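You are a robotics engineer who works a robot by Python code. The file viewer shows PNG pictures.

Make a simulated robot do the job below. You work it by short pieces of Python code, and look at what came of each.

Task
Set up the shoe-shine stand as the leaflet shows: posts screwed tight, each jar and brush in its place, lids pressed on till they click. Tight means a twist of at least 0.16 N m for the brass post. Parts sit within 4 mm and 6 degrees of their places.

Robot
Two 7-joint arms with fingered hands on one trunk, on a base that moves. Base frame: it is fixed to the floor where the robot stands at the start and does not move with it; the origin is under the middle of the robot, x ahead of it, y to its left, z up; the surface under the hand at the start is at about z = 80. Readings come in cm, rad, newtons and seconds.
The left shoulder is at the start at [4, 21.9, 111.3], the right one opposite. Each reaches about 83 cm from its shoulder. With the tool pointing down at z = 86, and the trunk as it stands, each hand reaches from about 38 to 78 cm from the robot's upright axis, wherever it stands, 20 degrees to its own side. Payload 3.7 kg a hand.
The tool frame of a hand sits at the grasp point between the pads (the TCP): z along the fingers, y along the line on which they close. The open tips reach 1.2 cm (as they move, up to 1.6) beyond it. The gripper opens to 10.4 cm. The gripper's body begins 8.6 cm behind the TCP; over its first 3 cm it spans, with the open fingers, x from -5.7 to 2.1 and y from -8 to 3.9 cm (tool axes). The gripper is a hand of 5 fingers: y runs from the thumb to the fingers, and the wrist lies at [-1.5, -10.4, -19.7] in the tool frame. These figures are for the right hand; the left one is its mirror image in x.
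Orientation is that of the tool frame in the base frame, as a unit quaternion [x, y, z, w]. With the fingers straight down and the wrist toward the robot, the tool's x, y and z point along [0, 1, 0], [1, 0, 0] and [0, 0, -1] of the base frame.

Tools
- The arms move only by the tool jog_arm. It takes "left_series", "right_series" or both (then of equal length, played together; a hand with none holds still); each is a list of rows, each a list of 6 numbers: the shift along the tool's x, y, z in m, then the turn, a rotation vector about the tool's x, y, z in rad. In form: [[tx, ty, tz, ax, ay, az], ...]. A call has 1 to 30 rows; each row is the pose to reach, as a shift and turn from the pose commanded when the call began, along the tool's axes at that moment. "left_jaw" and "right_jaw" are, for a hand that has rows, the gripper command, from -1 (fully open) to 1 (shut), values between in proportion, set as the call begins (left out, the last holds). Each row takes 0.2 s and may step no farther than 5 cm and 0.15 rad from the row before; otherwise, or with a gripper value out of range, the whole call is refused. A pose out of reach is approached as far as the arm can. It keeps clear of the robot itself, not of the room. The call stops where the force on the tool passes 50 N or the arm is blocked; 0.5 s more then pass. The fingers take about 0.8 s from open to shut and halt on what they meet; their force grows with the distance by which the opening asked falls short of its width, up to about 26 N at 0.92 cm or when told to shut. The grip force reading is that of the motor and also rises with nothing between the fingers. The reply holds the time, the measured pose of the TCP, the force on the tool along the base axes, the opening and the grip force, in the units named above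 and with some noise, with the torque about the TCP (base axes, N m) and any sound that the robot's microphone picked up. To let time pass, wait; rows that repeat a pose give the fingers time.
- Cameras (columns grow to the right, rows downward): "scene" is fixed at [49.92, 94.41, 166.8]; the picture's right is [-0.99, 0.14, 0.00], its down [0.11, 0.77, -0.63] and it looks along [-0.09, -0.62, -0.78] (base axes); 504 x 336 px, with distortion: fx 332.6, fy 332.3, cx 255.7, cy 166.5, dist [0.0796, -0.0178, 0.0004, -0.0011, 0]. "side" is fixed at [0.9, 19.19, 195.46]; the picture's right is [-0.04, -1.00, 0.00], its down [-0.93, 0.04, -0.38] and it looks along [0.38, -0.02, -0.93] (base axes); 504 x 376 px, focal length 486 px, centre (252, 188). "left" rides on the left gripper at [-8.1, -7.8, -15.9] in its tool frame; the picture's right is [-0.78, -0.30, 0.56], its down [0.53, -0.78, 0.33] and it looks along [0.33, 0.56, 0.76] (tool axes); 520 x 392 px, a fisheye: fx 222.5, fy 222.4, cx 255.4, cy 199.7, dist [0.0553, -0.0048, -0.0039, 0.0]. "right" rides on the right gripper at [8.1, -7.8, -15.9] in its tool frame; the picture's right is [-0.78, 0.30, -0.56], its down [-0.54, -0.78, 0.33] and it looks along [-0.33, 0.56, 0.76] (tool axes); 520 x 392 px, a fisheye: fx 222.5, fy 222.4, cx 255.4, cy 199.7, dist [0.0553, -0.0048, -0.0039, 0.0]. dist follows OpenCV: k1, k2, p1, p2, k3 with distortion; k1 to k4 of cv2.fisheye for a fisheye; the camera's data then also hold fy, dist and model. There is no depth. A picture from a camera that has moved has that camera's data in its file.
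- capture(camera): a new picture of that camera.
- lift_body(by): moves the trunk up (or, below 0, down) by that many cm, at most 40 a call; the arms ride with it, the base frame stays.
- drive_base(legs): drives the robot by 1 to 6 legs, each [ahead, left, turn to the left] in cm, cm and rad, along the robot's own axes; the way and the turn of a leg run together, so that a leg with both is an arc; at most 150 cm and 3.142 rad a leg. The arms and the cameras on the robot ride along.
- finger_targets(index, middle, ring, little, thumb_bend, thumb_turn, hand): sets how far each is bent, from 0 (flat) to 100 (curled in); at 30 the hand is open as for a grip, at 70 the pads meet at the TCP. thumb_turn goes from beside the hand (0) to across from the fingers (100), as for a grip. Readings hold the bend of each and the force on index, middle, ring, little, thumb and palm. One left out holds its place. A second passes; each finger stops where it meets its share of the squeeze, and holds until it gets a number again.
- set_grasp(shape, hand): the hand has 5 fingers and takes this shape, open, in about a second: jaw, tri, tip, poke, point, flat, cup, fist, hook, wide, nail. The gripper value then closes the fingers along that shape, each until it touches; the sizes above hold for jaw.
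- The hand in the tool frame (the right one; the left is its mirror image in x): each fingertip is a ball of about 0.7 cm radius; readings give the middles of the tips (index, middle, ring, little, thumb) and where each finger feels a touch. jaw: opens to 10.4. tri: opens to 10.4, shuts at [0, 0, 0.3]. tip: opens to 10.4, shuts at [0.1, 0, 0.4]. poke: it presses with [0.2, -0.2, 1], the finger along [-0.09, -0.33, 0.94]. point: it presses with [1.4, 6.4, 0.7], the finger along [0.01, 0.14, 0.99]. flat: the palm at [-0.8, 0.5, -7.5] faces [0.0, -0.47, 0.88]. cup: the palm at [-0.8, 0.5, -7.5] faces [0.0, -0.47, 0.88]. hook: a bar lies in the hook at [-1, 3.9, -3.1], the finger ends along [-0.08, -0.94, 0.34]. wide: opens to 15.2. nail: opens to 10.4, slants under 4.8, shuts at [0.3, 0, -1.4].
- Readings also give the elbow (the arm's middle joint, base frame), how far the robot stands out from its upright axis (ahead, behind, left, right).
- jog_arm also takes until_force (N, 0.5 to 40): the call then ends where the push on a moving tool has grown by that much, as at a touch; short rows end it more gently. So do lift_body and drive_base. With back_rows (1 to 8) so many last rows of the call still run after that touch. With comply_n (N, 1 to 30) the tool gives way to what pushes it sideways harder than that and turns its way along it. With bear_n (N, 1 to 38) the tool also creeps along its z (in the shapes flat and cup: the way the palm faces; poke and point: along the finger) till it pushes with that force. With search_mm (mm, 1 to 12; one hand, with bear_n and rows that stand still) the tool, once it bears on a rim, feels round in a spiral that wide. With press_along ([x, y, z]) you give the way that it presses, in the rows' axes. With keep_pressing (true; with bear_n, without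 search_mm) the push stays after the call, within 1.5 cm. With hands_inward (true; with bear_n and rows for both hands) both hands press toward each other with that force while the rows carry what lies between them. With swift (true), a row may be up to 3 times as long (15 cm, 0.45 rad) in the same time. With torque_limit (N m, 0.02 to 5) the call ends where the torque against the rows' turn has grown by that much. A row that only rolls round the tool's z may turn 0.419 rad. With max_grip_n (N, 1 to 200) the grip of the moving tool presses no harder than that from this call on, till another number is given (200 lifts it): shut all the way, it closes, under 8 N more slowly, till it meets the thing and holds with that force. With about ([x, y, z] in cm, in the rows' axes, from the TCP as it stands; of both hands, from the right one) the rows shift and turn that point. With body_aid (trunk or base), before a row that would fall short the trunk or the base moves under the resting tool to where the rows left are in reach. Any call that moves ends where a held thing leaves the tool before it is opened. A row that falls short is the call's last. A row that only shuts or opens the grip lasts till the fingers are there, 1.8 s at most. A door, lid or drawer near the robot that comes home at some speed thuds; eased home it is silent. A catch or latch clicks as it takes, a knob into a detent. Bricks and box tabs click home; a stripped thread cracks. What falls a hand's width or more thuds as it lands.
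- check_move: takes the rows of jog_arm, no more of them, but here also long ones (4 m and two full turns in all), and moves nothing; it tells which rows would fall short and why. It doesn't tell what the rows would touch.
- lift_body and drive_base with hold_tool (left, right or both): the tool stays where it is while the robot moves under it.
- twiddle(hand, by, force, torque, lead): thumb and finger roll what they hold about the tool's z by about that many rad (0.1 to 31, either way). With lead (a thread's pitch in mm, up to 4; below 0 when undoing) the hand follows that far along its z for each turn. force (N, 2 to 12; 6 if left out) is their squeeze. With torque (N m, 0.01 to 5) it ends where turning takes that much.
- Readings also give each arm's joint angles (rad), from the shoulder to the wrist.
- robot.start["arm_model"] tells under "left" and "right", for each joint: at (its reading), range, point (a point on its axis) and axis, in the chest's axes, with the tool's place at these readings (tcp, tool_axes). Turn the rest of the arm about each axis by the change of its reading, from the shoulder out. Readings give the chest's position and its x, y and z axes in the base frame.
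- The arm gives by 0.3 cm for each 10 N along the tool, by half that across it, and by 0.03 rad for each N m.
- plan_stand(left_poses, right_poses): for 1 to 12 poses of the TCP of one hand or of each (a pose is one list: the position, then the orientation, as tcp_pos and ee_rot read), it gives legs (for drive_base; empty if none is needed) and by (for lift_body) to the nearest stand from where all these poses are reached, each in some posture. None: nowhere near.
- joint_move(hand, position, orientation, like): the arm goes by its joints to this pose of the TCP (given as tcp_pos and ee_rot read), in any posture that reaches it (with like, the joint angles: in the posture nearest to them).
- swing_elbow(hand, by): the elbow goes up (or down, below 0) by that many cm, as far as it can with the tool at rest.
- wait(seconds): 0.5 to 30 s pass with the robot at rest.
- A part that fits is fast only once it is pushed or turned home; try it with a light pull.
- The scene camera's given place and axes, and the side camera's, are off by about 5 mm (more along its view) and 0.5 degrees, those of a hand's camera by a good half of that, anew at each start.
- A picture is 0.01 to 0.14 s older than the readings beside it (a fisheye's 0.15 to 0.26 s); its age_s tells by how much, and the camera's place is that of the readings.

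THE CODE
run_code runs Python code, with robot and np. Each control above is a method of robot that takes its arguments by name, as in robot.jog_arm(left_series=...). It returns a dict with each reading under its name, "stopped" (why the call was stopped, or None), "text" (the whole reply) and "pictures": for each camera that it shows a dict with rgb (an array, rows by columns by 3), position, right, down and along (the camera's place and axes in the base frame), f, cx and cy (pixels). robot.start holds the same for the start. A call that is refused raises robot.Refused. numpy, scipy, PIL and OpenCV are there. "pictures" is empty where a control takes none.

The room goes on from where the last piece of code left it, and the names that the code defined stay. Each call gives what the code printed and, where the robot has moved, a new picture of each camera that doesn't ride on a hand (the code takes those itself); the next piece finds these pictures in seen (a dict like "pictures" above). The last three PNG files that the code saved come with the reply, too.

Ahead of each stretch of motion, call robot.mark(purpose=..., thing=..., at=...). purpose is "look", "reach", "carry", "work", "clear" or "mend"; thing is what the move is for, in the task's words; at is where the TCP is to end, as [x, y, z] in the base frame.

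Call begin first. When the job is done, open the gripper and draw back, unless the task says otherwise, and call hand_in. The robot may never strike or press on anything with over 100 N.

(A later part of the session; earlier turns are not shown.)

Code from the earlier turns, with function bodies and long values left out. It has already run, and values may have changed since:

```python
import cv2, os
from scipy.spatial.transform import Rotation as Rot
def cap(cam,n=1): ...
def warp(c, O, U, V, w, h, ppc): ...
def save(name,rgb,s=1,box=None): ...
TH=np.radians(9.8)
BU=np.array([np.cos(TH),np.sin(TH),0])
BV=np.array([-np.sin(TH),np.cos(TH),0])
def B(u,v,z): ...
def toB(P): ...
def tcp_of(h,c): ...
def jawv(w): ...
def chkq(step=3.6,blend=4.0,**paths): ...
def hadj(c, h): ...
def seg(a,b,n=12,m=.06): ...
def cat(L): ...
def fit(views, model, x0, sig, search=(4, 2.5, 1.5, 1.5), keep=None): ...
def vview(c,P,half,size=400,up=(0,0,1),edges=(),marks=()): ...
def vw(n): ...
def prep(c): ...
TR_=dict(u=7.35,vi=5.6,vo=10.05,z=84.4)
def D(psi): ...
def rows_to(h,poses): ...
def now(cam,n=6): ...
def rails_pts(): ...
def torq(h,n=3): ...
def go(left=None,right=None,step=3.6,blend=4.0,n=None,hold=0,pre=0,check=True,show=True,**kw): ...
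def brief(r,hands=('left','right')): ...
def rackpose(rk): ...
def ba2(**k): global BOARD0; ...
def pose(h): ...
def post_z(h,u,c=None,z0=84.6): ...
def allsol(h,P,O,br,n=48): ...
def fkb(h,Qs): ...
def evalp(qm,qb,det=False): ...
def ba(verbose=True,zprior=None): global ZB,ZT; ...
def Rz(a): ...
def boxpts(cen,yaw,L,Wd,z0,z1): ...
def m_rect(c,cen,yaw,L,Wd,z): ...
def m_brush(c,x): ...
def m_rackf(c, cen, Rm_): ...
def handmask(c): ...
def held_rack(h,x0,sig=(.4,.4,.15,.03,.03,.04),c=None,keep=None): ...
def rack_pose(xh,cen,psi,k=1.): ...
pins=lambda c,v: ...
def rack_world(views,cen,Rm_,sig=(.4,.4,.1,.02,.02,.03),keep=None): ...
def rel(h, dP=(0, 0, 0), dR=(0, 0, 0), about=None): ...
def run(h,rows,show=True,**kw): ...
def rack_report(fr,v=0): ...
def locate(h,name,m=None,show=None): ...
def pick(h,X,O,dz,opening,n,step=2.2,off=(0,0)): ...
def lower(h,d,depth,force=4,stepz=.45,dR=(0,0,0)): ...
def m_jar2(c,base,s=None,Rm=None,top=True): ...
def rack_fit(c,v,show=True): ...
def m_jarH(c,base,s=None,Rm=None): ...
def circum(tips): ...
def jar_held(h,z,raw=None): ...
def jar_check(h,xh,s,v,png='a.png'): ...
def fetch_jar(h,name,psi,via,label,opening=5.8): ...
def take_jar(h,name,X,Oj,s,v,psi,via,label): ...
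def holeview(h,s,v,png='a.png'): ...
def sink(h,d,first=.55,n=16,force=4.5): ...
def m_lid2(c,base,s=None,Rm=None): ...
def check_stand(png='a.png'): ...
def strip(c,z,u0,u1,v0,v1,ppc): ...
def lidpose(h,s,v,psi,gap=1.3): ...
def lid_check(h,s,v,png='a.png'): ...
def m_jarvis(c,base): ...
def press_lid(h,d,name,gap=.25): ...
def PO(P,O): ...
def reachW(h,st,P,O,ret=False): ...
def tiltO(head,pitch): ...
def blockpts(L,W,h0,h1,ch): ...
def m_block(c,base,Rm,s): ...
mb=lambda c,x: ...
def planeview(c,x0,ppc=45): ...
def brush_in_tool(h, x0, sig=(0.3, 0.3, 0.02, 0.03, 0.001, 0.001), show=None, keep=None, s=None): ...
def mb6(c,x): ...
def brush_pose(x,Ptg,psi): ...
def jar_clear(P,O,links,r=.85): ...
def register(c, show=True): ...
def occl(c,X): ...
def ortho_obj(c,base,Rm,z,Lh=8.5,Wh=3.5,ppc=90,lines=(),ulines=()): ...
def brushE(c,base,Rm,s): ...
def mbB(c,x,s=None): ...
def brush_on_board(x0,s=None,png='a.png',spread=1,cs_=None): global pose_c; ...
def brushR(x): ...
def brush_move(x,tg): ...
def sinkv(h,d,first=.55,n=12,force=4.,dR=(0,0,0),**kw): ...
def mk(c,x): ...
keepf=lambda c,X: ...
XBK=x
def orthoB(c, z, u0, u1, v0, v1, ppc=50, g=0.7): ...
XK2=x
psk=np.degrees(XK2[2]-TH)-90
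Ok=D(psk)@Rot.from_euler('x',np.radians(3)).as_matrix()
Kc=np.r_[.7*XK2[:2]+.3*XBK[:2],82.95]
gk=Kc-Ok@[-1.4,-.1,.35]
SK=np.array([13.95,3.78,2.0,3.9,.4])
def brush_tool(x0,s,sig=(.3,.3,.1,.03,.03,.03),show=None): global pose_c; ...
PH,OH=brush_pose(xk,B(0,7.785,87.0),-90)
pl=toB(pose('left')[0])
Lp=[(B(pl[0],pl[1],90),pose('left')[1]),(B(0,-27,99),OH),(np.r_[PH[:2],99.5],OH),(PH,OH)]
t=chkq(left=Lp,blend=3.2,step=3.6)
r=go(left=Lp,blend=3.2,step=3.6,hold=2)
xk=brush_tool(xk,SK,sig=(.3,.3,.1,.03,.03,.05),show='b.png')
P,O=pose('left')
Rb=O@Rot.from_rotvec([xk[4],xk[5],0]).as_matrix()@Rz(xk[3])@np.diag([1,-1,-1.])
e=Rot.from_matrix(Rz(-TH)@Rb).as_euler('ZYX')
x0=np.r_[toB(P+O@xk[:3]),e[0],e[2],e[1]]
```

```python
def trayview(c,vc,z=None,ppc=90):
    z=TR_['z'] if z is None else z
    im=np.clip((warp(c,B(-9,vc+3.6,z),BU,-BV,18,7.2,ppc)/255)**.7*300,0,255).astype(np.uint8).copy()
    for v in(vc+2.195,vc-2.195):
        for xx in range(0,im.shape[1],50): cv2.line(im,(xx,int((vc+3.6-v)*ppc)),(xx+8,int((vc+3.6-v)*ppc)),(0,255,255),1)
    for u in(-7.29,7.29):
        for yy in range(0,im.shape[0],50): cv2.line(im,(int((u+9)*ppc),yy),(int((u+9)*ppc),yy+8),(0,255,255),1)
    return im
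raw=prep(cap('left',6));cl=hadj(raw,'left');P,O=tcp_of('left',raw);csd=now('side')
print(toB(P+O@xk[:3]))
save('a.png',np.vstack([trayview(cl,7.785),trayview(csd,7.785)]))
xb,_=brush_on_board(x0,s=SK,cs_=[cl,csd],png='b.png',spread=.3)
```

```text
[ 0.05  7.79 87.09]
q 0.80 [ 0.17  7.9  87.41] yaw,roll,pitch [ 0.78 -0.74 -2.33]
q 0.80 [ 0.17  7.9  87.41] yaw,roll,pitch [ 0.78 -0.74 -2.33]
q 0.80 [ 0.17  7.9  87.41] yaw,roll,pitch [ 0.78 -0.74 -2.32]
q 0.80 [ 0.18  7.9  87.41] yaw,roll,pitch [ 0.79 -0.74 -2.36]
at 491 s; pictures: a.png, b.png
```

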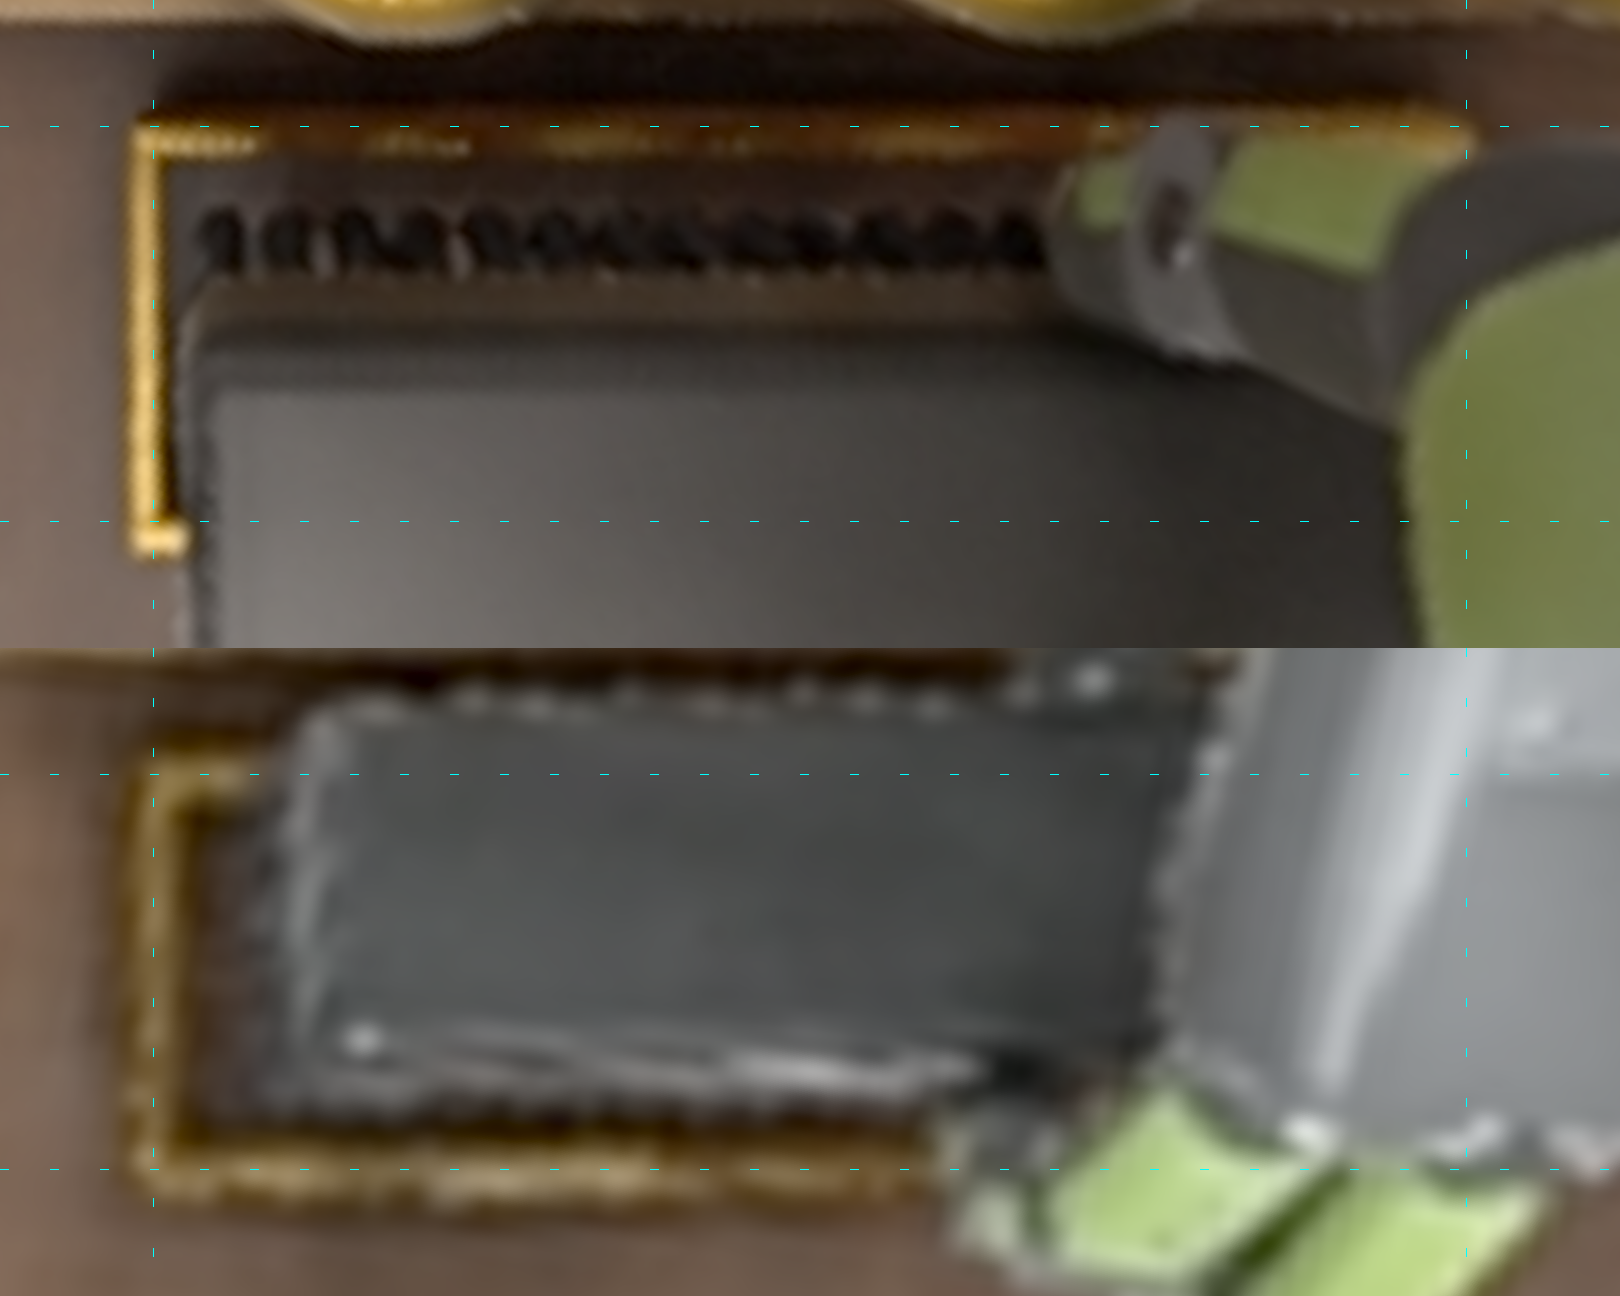

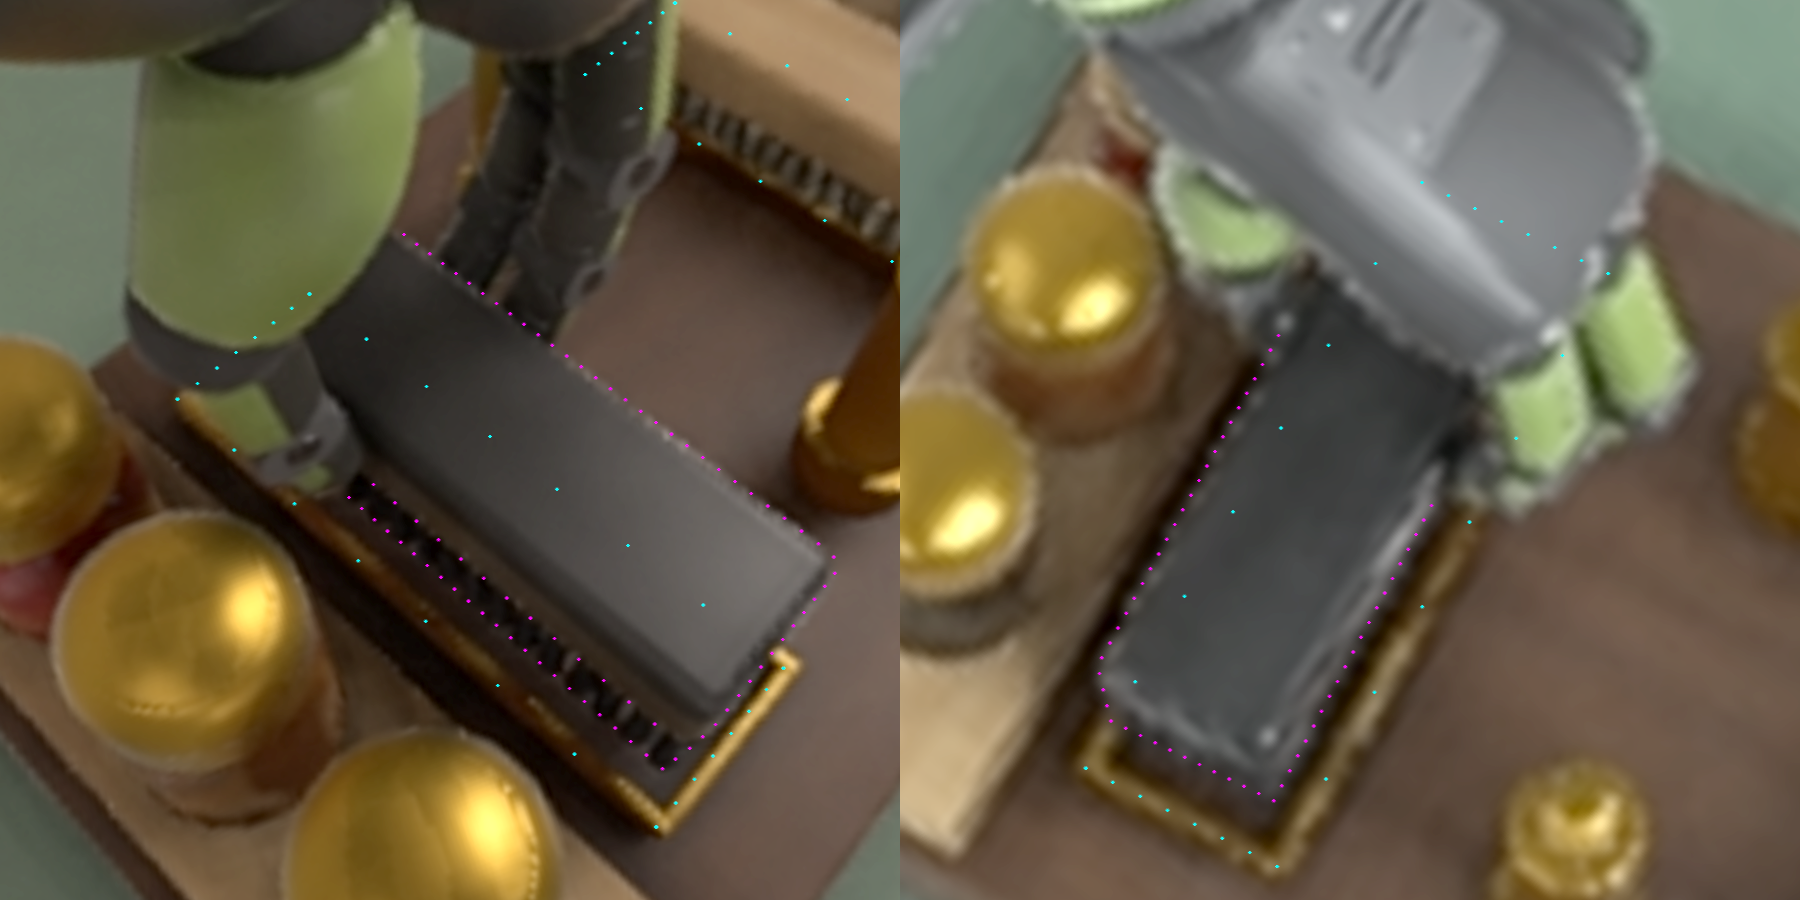

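```python
d=-.12*BU-.17*BV
P,O=pose('left');z0=P[2]
rows=[rel('left',d+[0,0,-.5]),rel('left',d+[0,0,-1.1])]+[rel('left',d+[0,0,-1.5])]*10
r=run('left',rows,bear_n=4,press_along=(O.T@[0,0,-1.]).tolist());print('down',z0-pose('left')[0][2])
raw=prep(cap('left',6));cl=hadj(raw,'left');P,O=tcp_of('left',raw);csd=now('side')
print(toB(P+O@xk[:3]))
save('a.png',np.vstack([trayview(cl,7.785),trayview(csd,7.785)]))
save('b.png',np.clip((vview(cl,B(0,7.8,87),10,900)/255)**.7*290,0,255))
```

```text
+ left_mean force [-0.02, 0.56, 3.42]
 + left_touch [[-0.77, 1.92, 0.45], [0.92, 1.83, 0.35], None, None, [0.0, -2.0, 0.19]]
left B [ 1.21  7.5  88.16] psi -89.6 z [-0.01  0.04 -1.  ] F [0.0, 0.8, 2.3] T [-0.09, -0.03, 0.0] gap 3.01 ff [13.1, 12.0, 0.0, 0.0, 25.6, 0.0] q [ 1.16  1.59 -1.3   1.83  2.13 -1.23 -1.31]
down 1.8713787488347862
[-0.05  7.74 85.18]
at 493 s; pictures: scene, side, a.png, b.png
```

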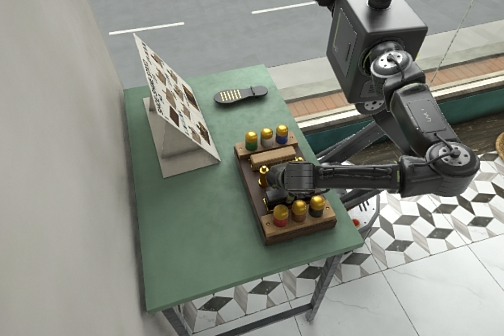

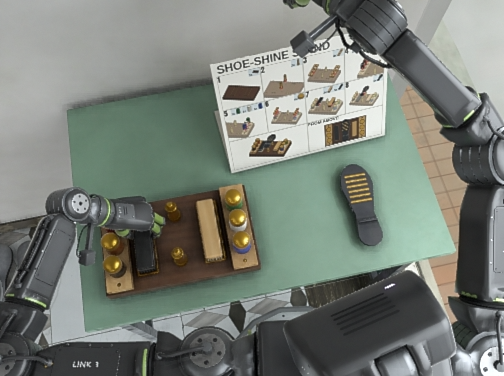

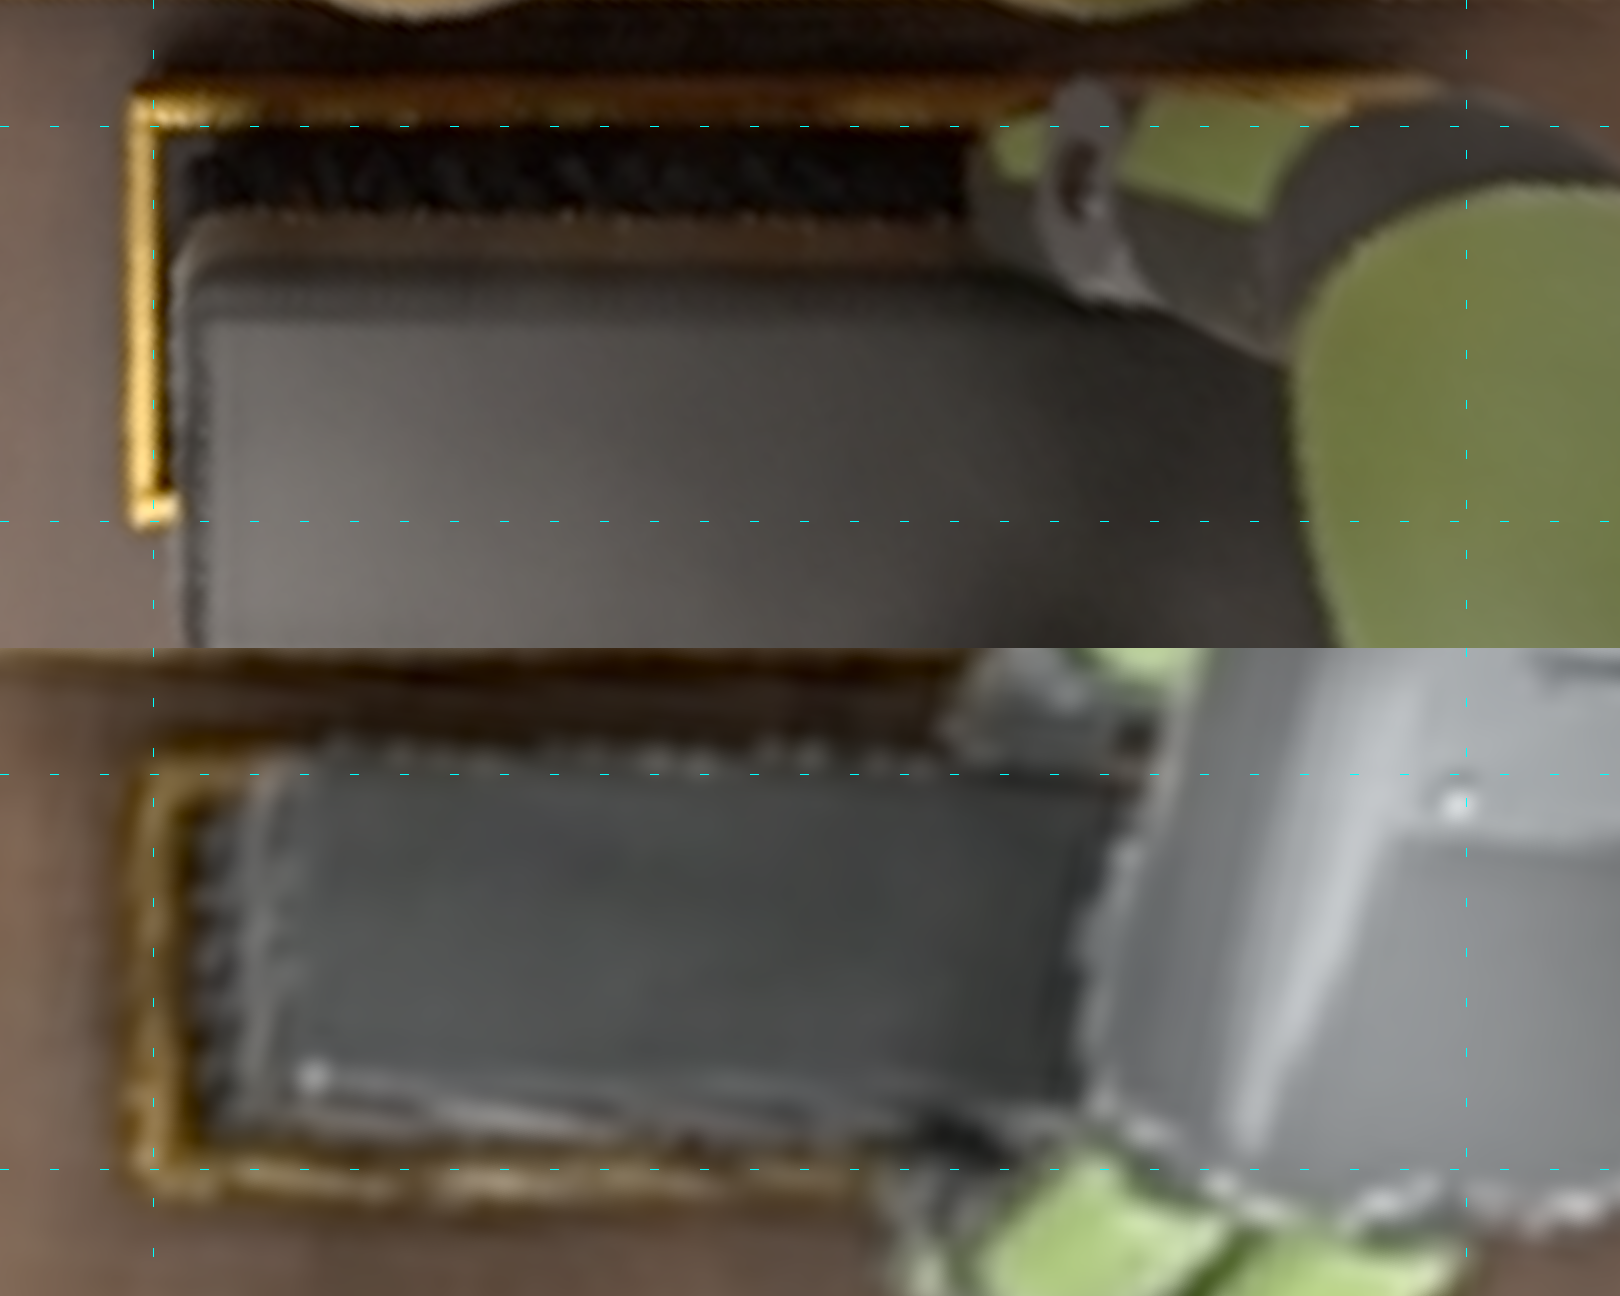

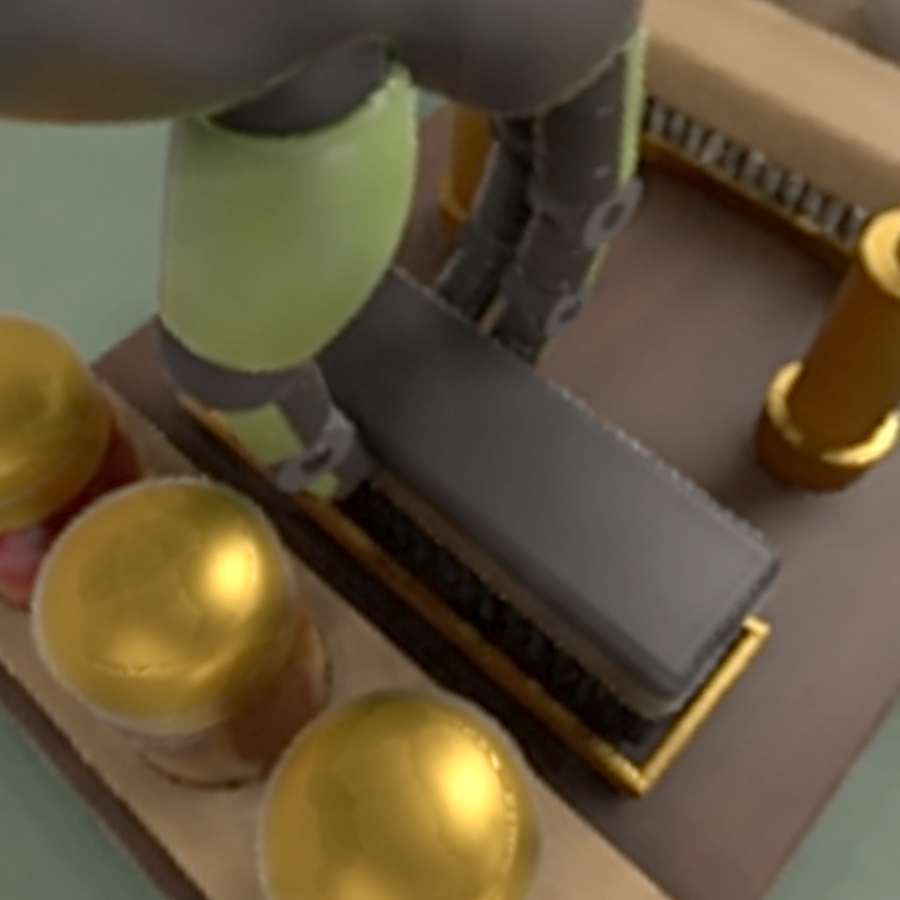

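```python
xk2=brush_tool(xk,SK,sig=(.3,.3,.05,.03,.03,.03))
d=-.02*BU+.15*BV
P,O=pose('left');z0=P[2]
r=run('left',[rel('left',d+[0,0,.12])]*11,bear_n=4,press_along=(O.T@[0,0,-1.]).tolist());print('down',z0-pose('left')[0][2])
raw=prep(cap('left',6));cl=hadj(raw,'left');P,O=tcp_of('left',raw);csd=now('side')
print(toB(P+O@xk[:3]))
save('a.png',np.vstack([trayview(cl,7.785),trayview(csd,7.785)]))
```

```text
brush in tool [-1.62 -0.04  2.97] yaw,roll,pitch deg [ 0.54 -2.34 -0.66] q 0.46
 + left_mean force [0.26, 0.06, 0.44]
 + left_touch [[-0.95, 1.88, 0.42], [0.92, 1.91, 0.37], None, None, [0.04, -1.92, 0.26]]
left B [ 1.28  7.62 87.19] psi -89.6 z [-0.01  0.04 -1.  ] F [-0.5, -0.1, 3.4] T [-0.04, 0.0, -0.03] gap 2.98 ff [13.2, 11.8, 0.1, 0.1, 25.5, 0.1] q [ 1.14  1.59 -1.31  1.83  2.13 -1.21 -1.33]
down 0.8939770786982848
[-0.07  7.77 84.36]
at 496 s; pictures: scene, side, a.png
```

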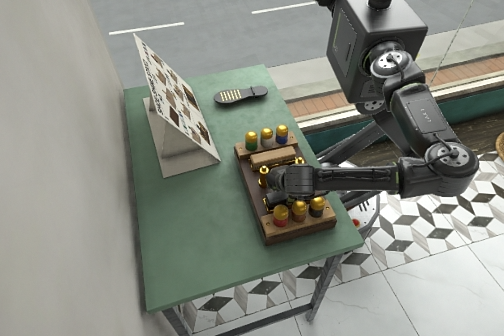

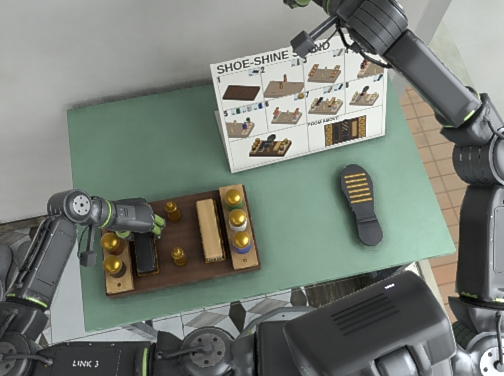

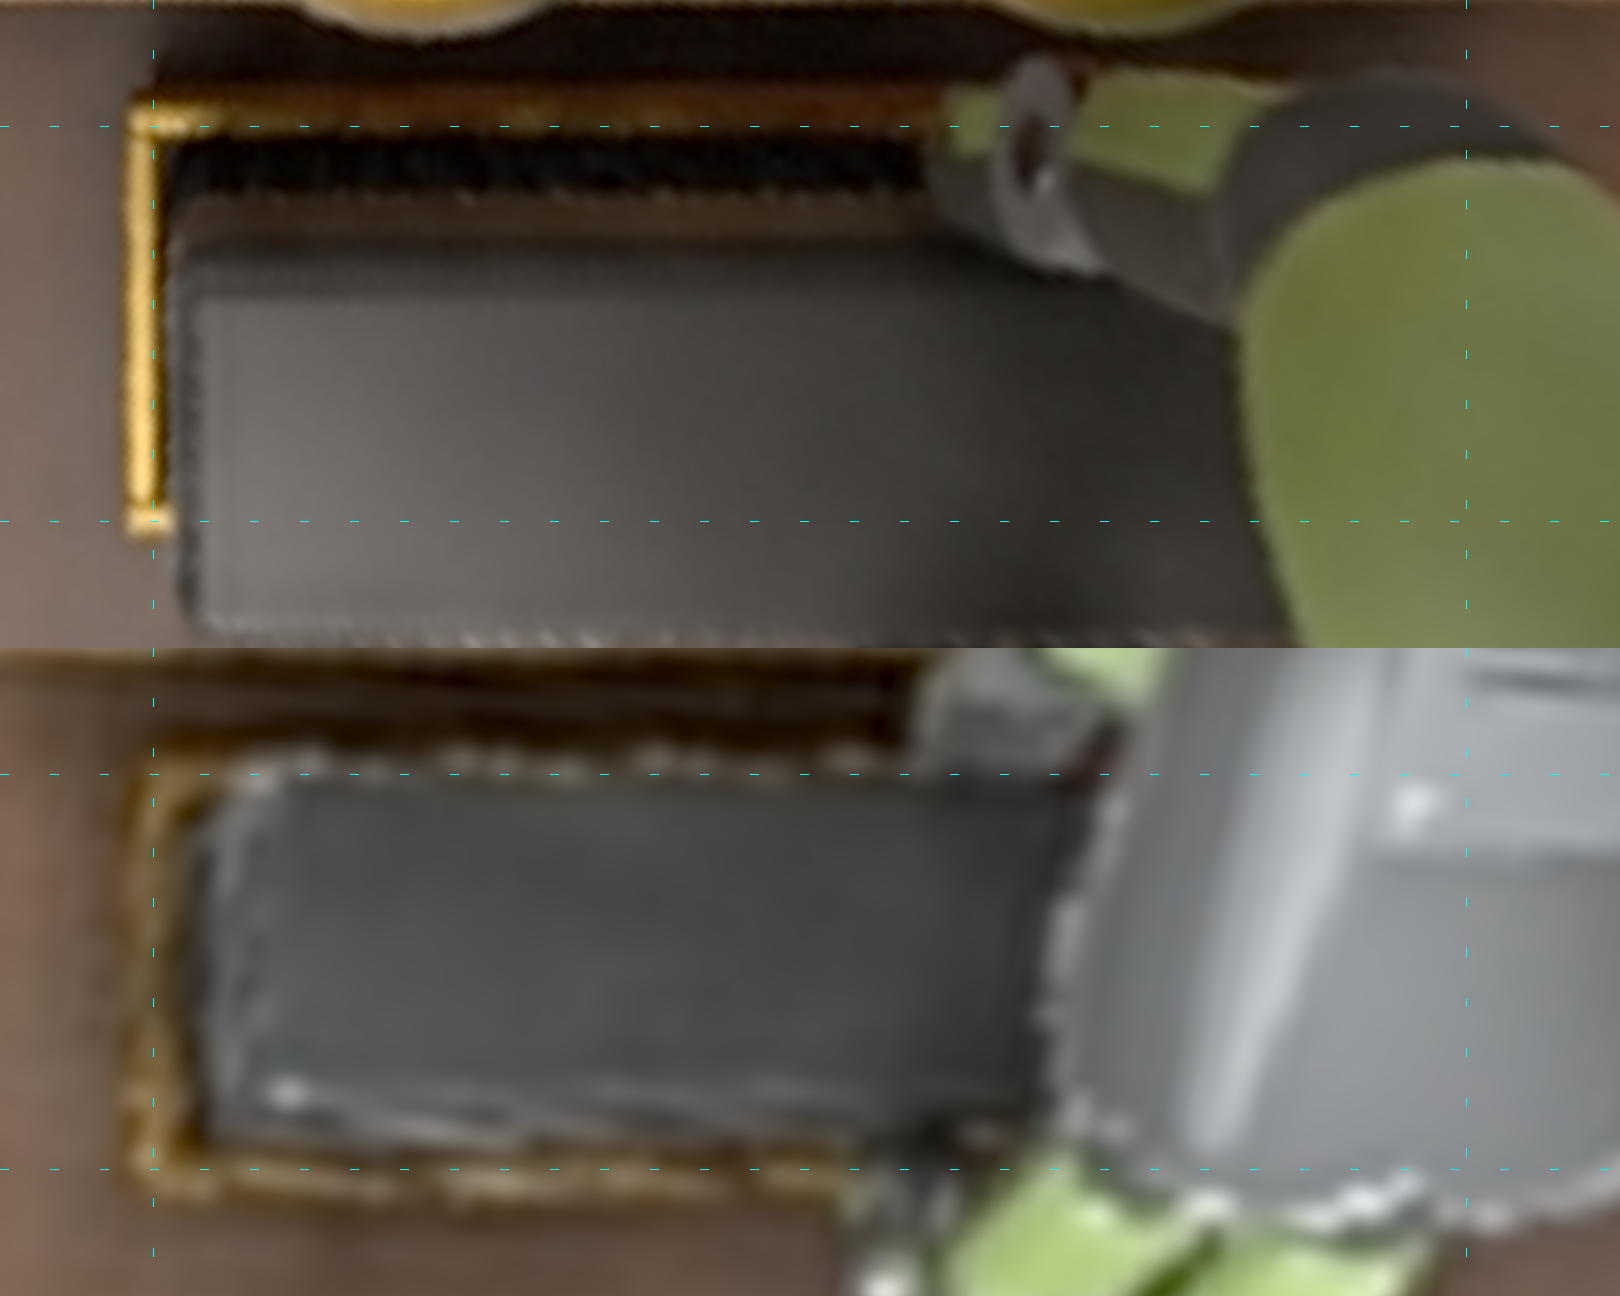

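```python
# footrest frame: origin at the stripes' middle on the top face, x toward the toe
def stripes_E(base,Rm,s):
    pitch,hl,hw=s;E=[]
    for i in range(6):
        x=(i-2.5)*pitch
        for sg in(1,-1):
            E.append(seg(base+Rm@[x+sg*hw,-hl,0],base+Rm@[x+sg*hw,hl,0],6,.1));E.append(seg(base+Rm@[x-hw,sg*hl,0],base+Rm@[x+hw,sg*hl,0],1,.5))
    return cat(E)
for names in(('R20','R21','R9'),('R20','R21','R9','L20','L21','S20','L27')):
    vs=[vw(n) for n in names]
    x,q=fit(vs,lambda c,x:stripes_E(B(*x[:3]),Rz(TH+x[3]),x[4:7]),[4.6,-45.7,82.8,-.017,1.355,2.58,.21],[.3,.3,.3,.02,.03,.1,.05],(1.5,1.2,1.0));print(x,np.degrees(x[3]),q)
XF=x
def footview(c,base,Rm,z=0,ppc=70,x0=-16,x1=8,Wh=5,g=.7):
    return np.clip((warp(c,base+Rm@[x0,Wh,z],Rm[:,0],-Rm[:,1],x1-x0,2*Wh,ppc)/255)**g*300,0,255).astype(np.uint8).copy()
ims=[]
for n in('R9','R20','L27'):
    c=vw(n);y,q=fit([c],lambda c,y:stripes_E(B(y[0],y[1],XF[2]),Rz(TH+y[2]),XF[4:7]),XF[[0,1,3]],[.3,.3,.02],(1.5,1.2,1.0));print(n,y,q)
    im=footview(c,B(y[0],y[1],XF[2]),Rz(TH+y[2]))
    for xx in range(-16,9):
        for yy in range(-4,5): cv2.circle(im,(int((xx+16)*70),int((5-yy)*70)),2 if (xx%5 or yy) else 4,(255,0,255),-1)
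    ims.append(im)
save('a.png',np.vstack(ims))
```

```text
[  4.64 -45.83  82.51  -0.02   1.37   2.61   0.22] -1.1636431226382116 0.753968253968254
[  4.63 -45.8   82.62  -0.02   1.37   2.62   0.22] -1.1245069206386755 0.641156462585034
R9 [  4.6  -45.77  -0.02] 1.0
R20 [  4.62 -45.63  -0.02] 1.0
L27 [  4.46 -45.71  -0.02] 0.7261904761904762
at 496 s; pictures: none, as the robot has not moved
```

View /workdir/runs/start0/a.png

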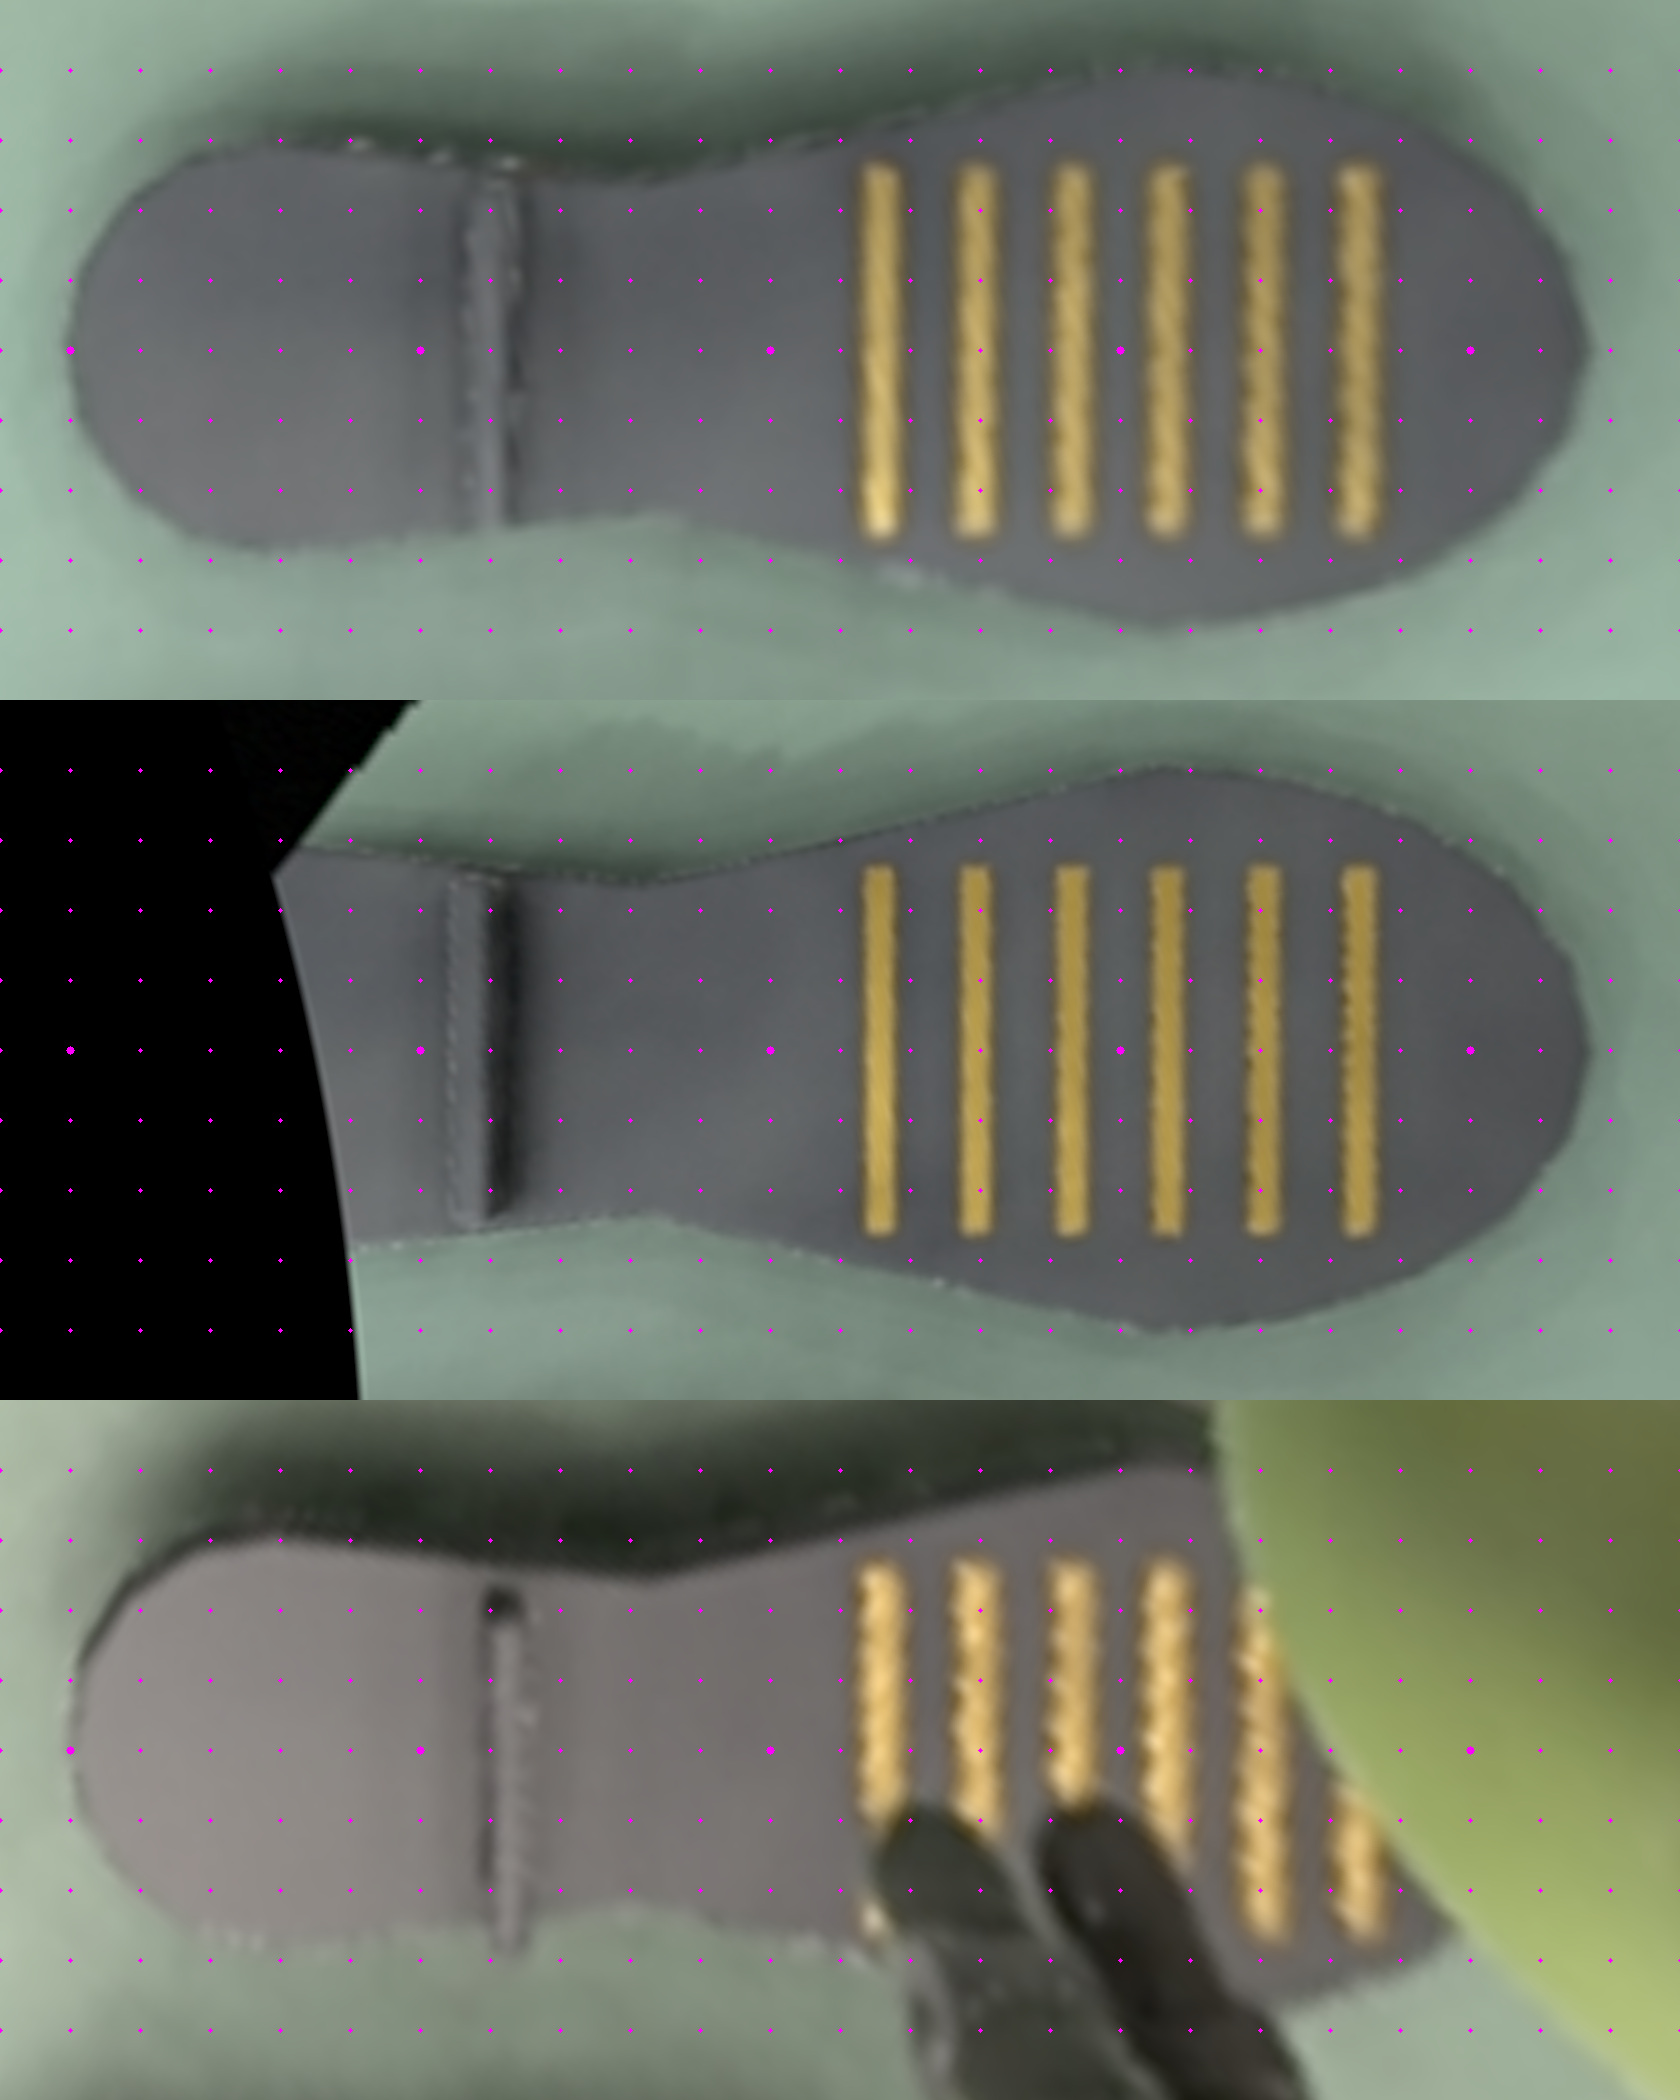

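```python
HALF=np.array([(-15.02,0),(-14.85,1.05),(-14.2,2.05),(-13.2,2.72),(-12.1,2.9),(-6.75,2.38),(.55,4.02),(2.3,3.85),(4.1,3.28),(5.5,2.42),(6.42,1.25),(6.72,0)])
POLY=np.vstack([HALF,HALF[-2:0:-1]*[1,-1]])
xs,ys=POLY.T;cr=xs*np.roll(ys,-1)-np.roll(xs,-1)*ys;print('area',abs(cr.sum()/2),'centroid',((xs+np.roll(xs,-1))*cr).sum()/(3*cr.sum()))
def outline_E(base,Rm,z=0.,k=1.):
    return cat([seg(base+Rm@[*POLY[i]*k,z],base+Rm@[*POLY[(i+1)%len(POLY)]*k,z],max(2,int(np.linalg.norm(POLY[i]-POLY[(i+1)%len(POLY)])*2)),.15) for i in range(len(POLY))])
ims=[];FP={}
for n in('L21','L20','L26','L25','L5'):
    c=vw(n);y,q=fit([c],lambda c,y:stripes_E(B(y[0],y[1],XF[2]),Rz(TH+XF[3]),XF[4:7]),XF[[0,1]],[.3,.3],(1.5,1.2,1.0));print(n,y,q,'cam in foot frame',Rz(-TH-XF[3])@(c['position']-B(y[0],y[1],XF[2])))
    base,Rm=B(y[0],y[1],XF[2]),Rz(TH+XF[3]);FP[n]=(base,Rm);ppc=80
    im=np.clip((warp(c,base+Rm@[-16,0,1.5],Rm[:,0],[0,0,-1],24,5.5,ppc)/255)**.5*380,0,255).astype(np.uint8).copy()
    for xx in range(-16,9):
        for zz in range(-3,2): cv2.circle(im,(int((xx+16)*ppc),int((1.5-zz)*ppc)),2 if (xx%5) else 4,(255,0,255),-1)
    ims.append(im)
save('f1.png',np.vstack(ims))
```

```text
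area 126.45139999999998 centroid -3.586510791234155
L21 [  4.51 -45.91] 1.0 cam in foot frame [-2.41 27.1  15.3 ]
L20 [  4.65 -45.89] 1.0 cam in foot frame [-3.11 26.81 20.16]
L26 [  4.48 -45.65] 0.9404761904761905 cam in foot frame [-9.87 48.45 21.92]
L25 [  4.59 -45.59] 0.9285714285714286 cam in foot frame [-9.9  49.57 23.43]
L5 [  4.72 -45.97] 1.0 cam in foot frame [-12.    46.12  25.78]
at 496 s; pictures: none, as the robot has not moved
```

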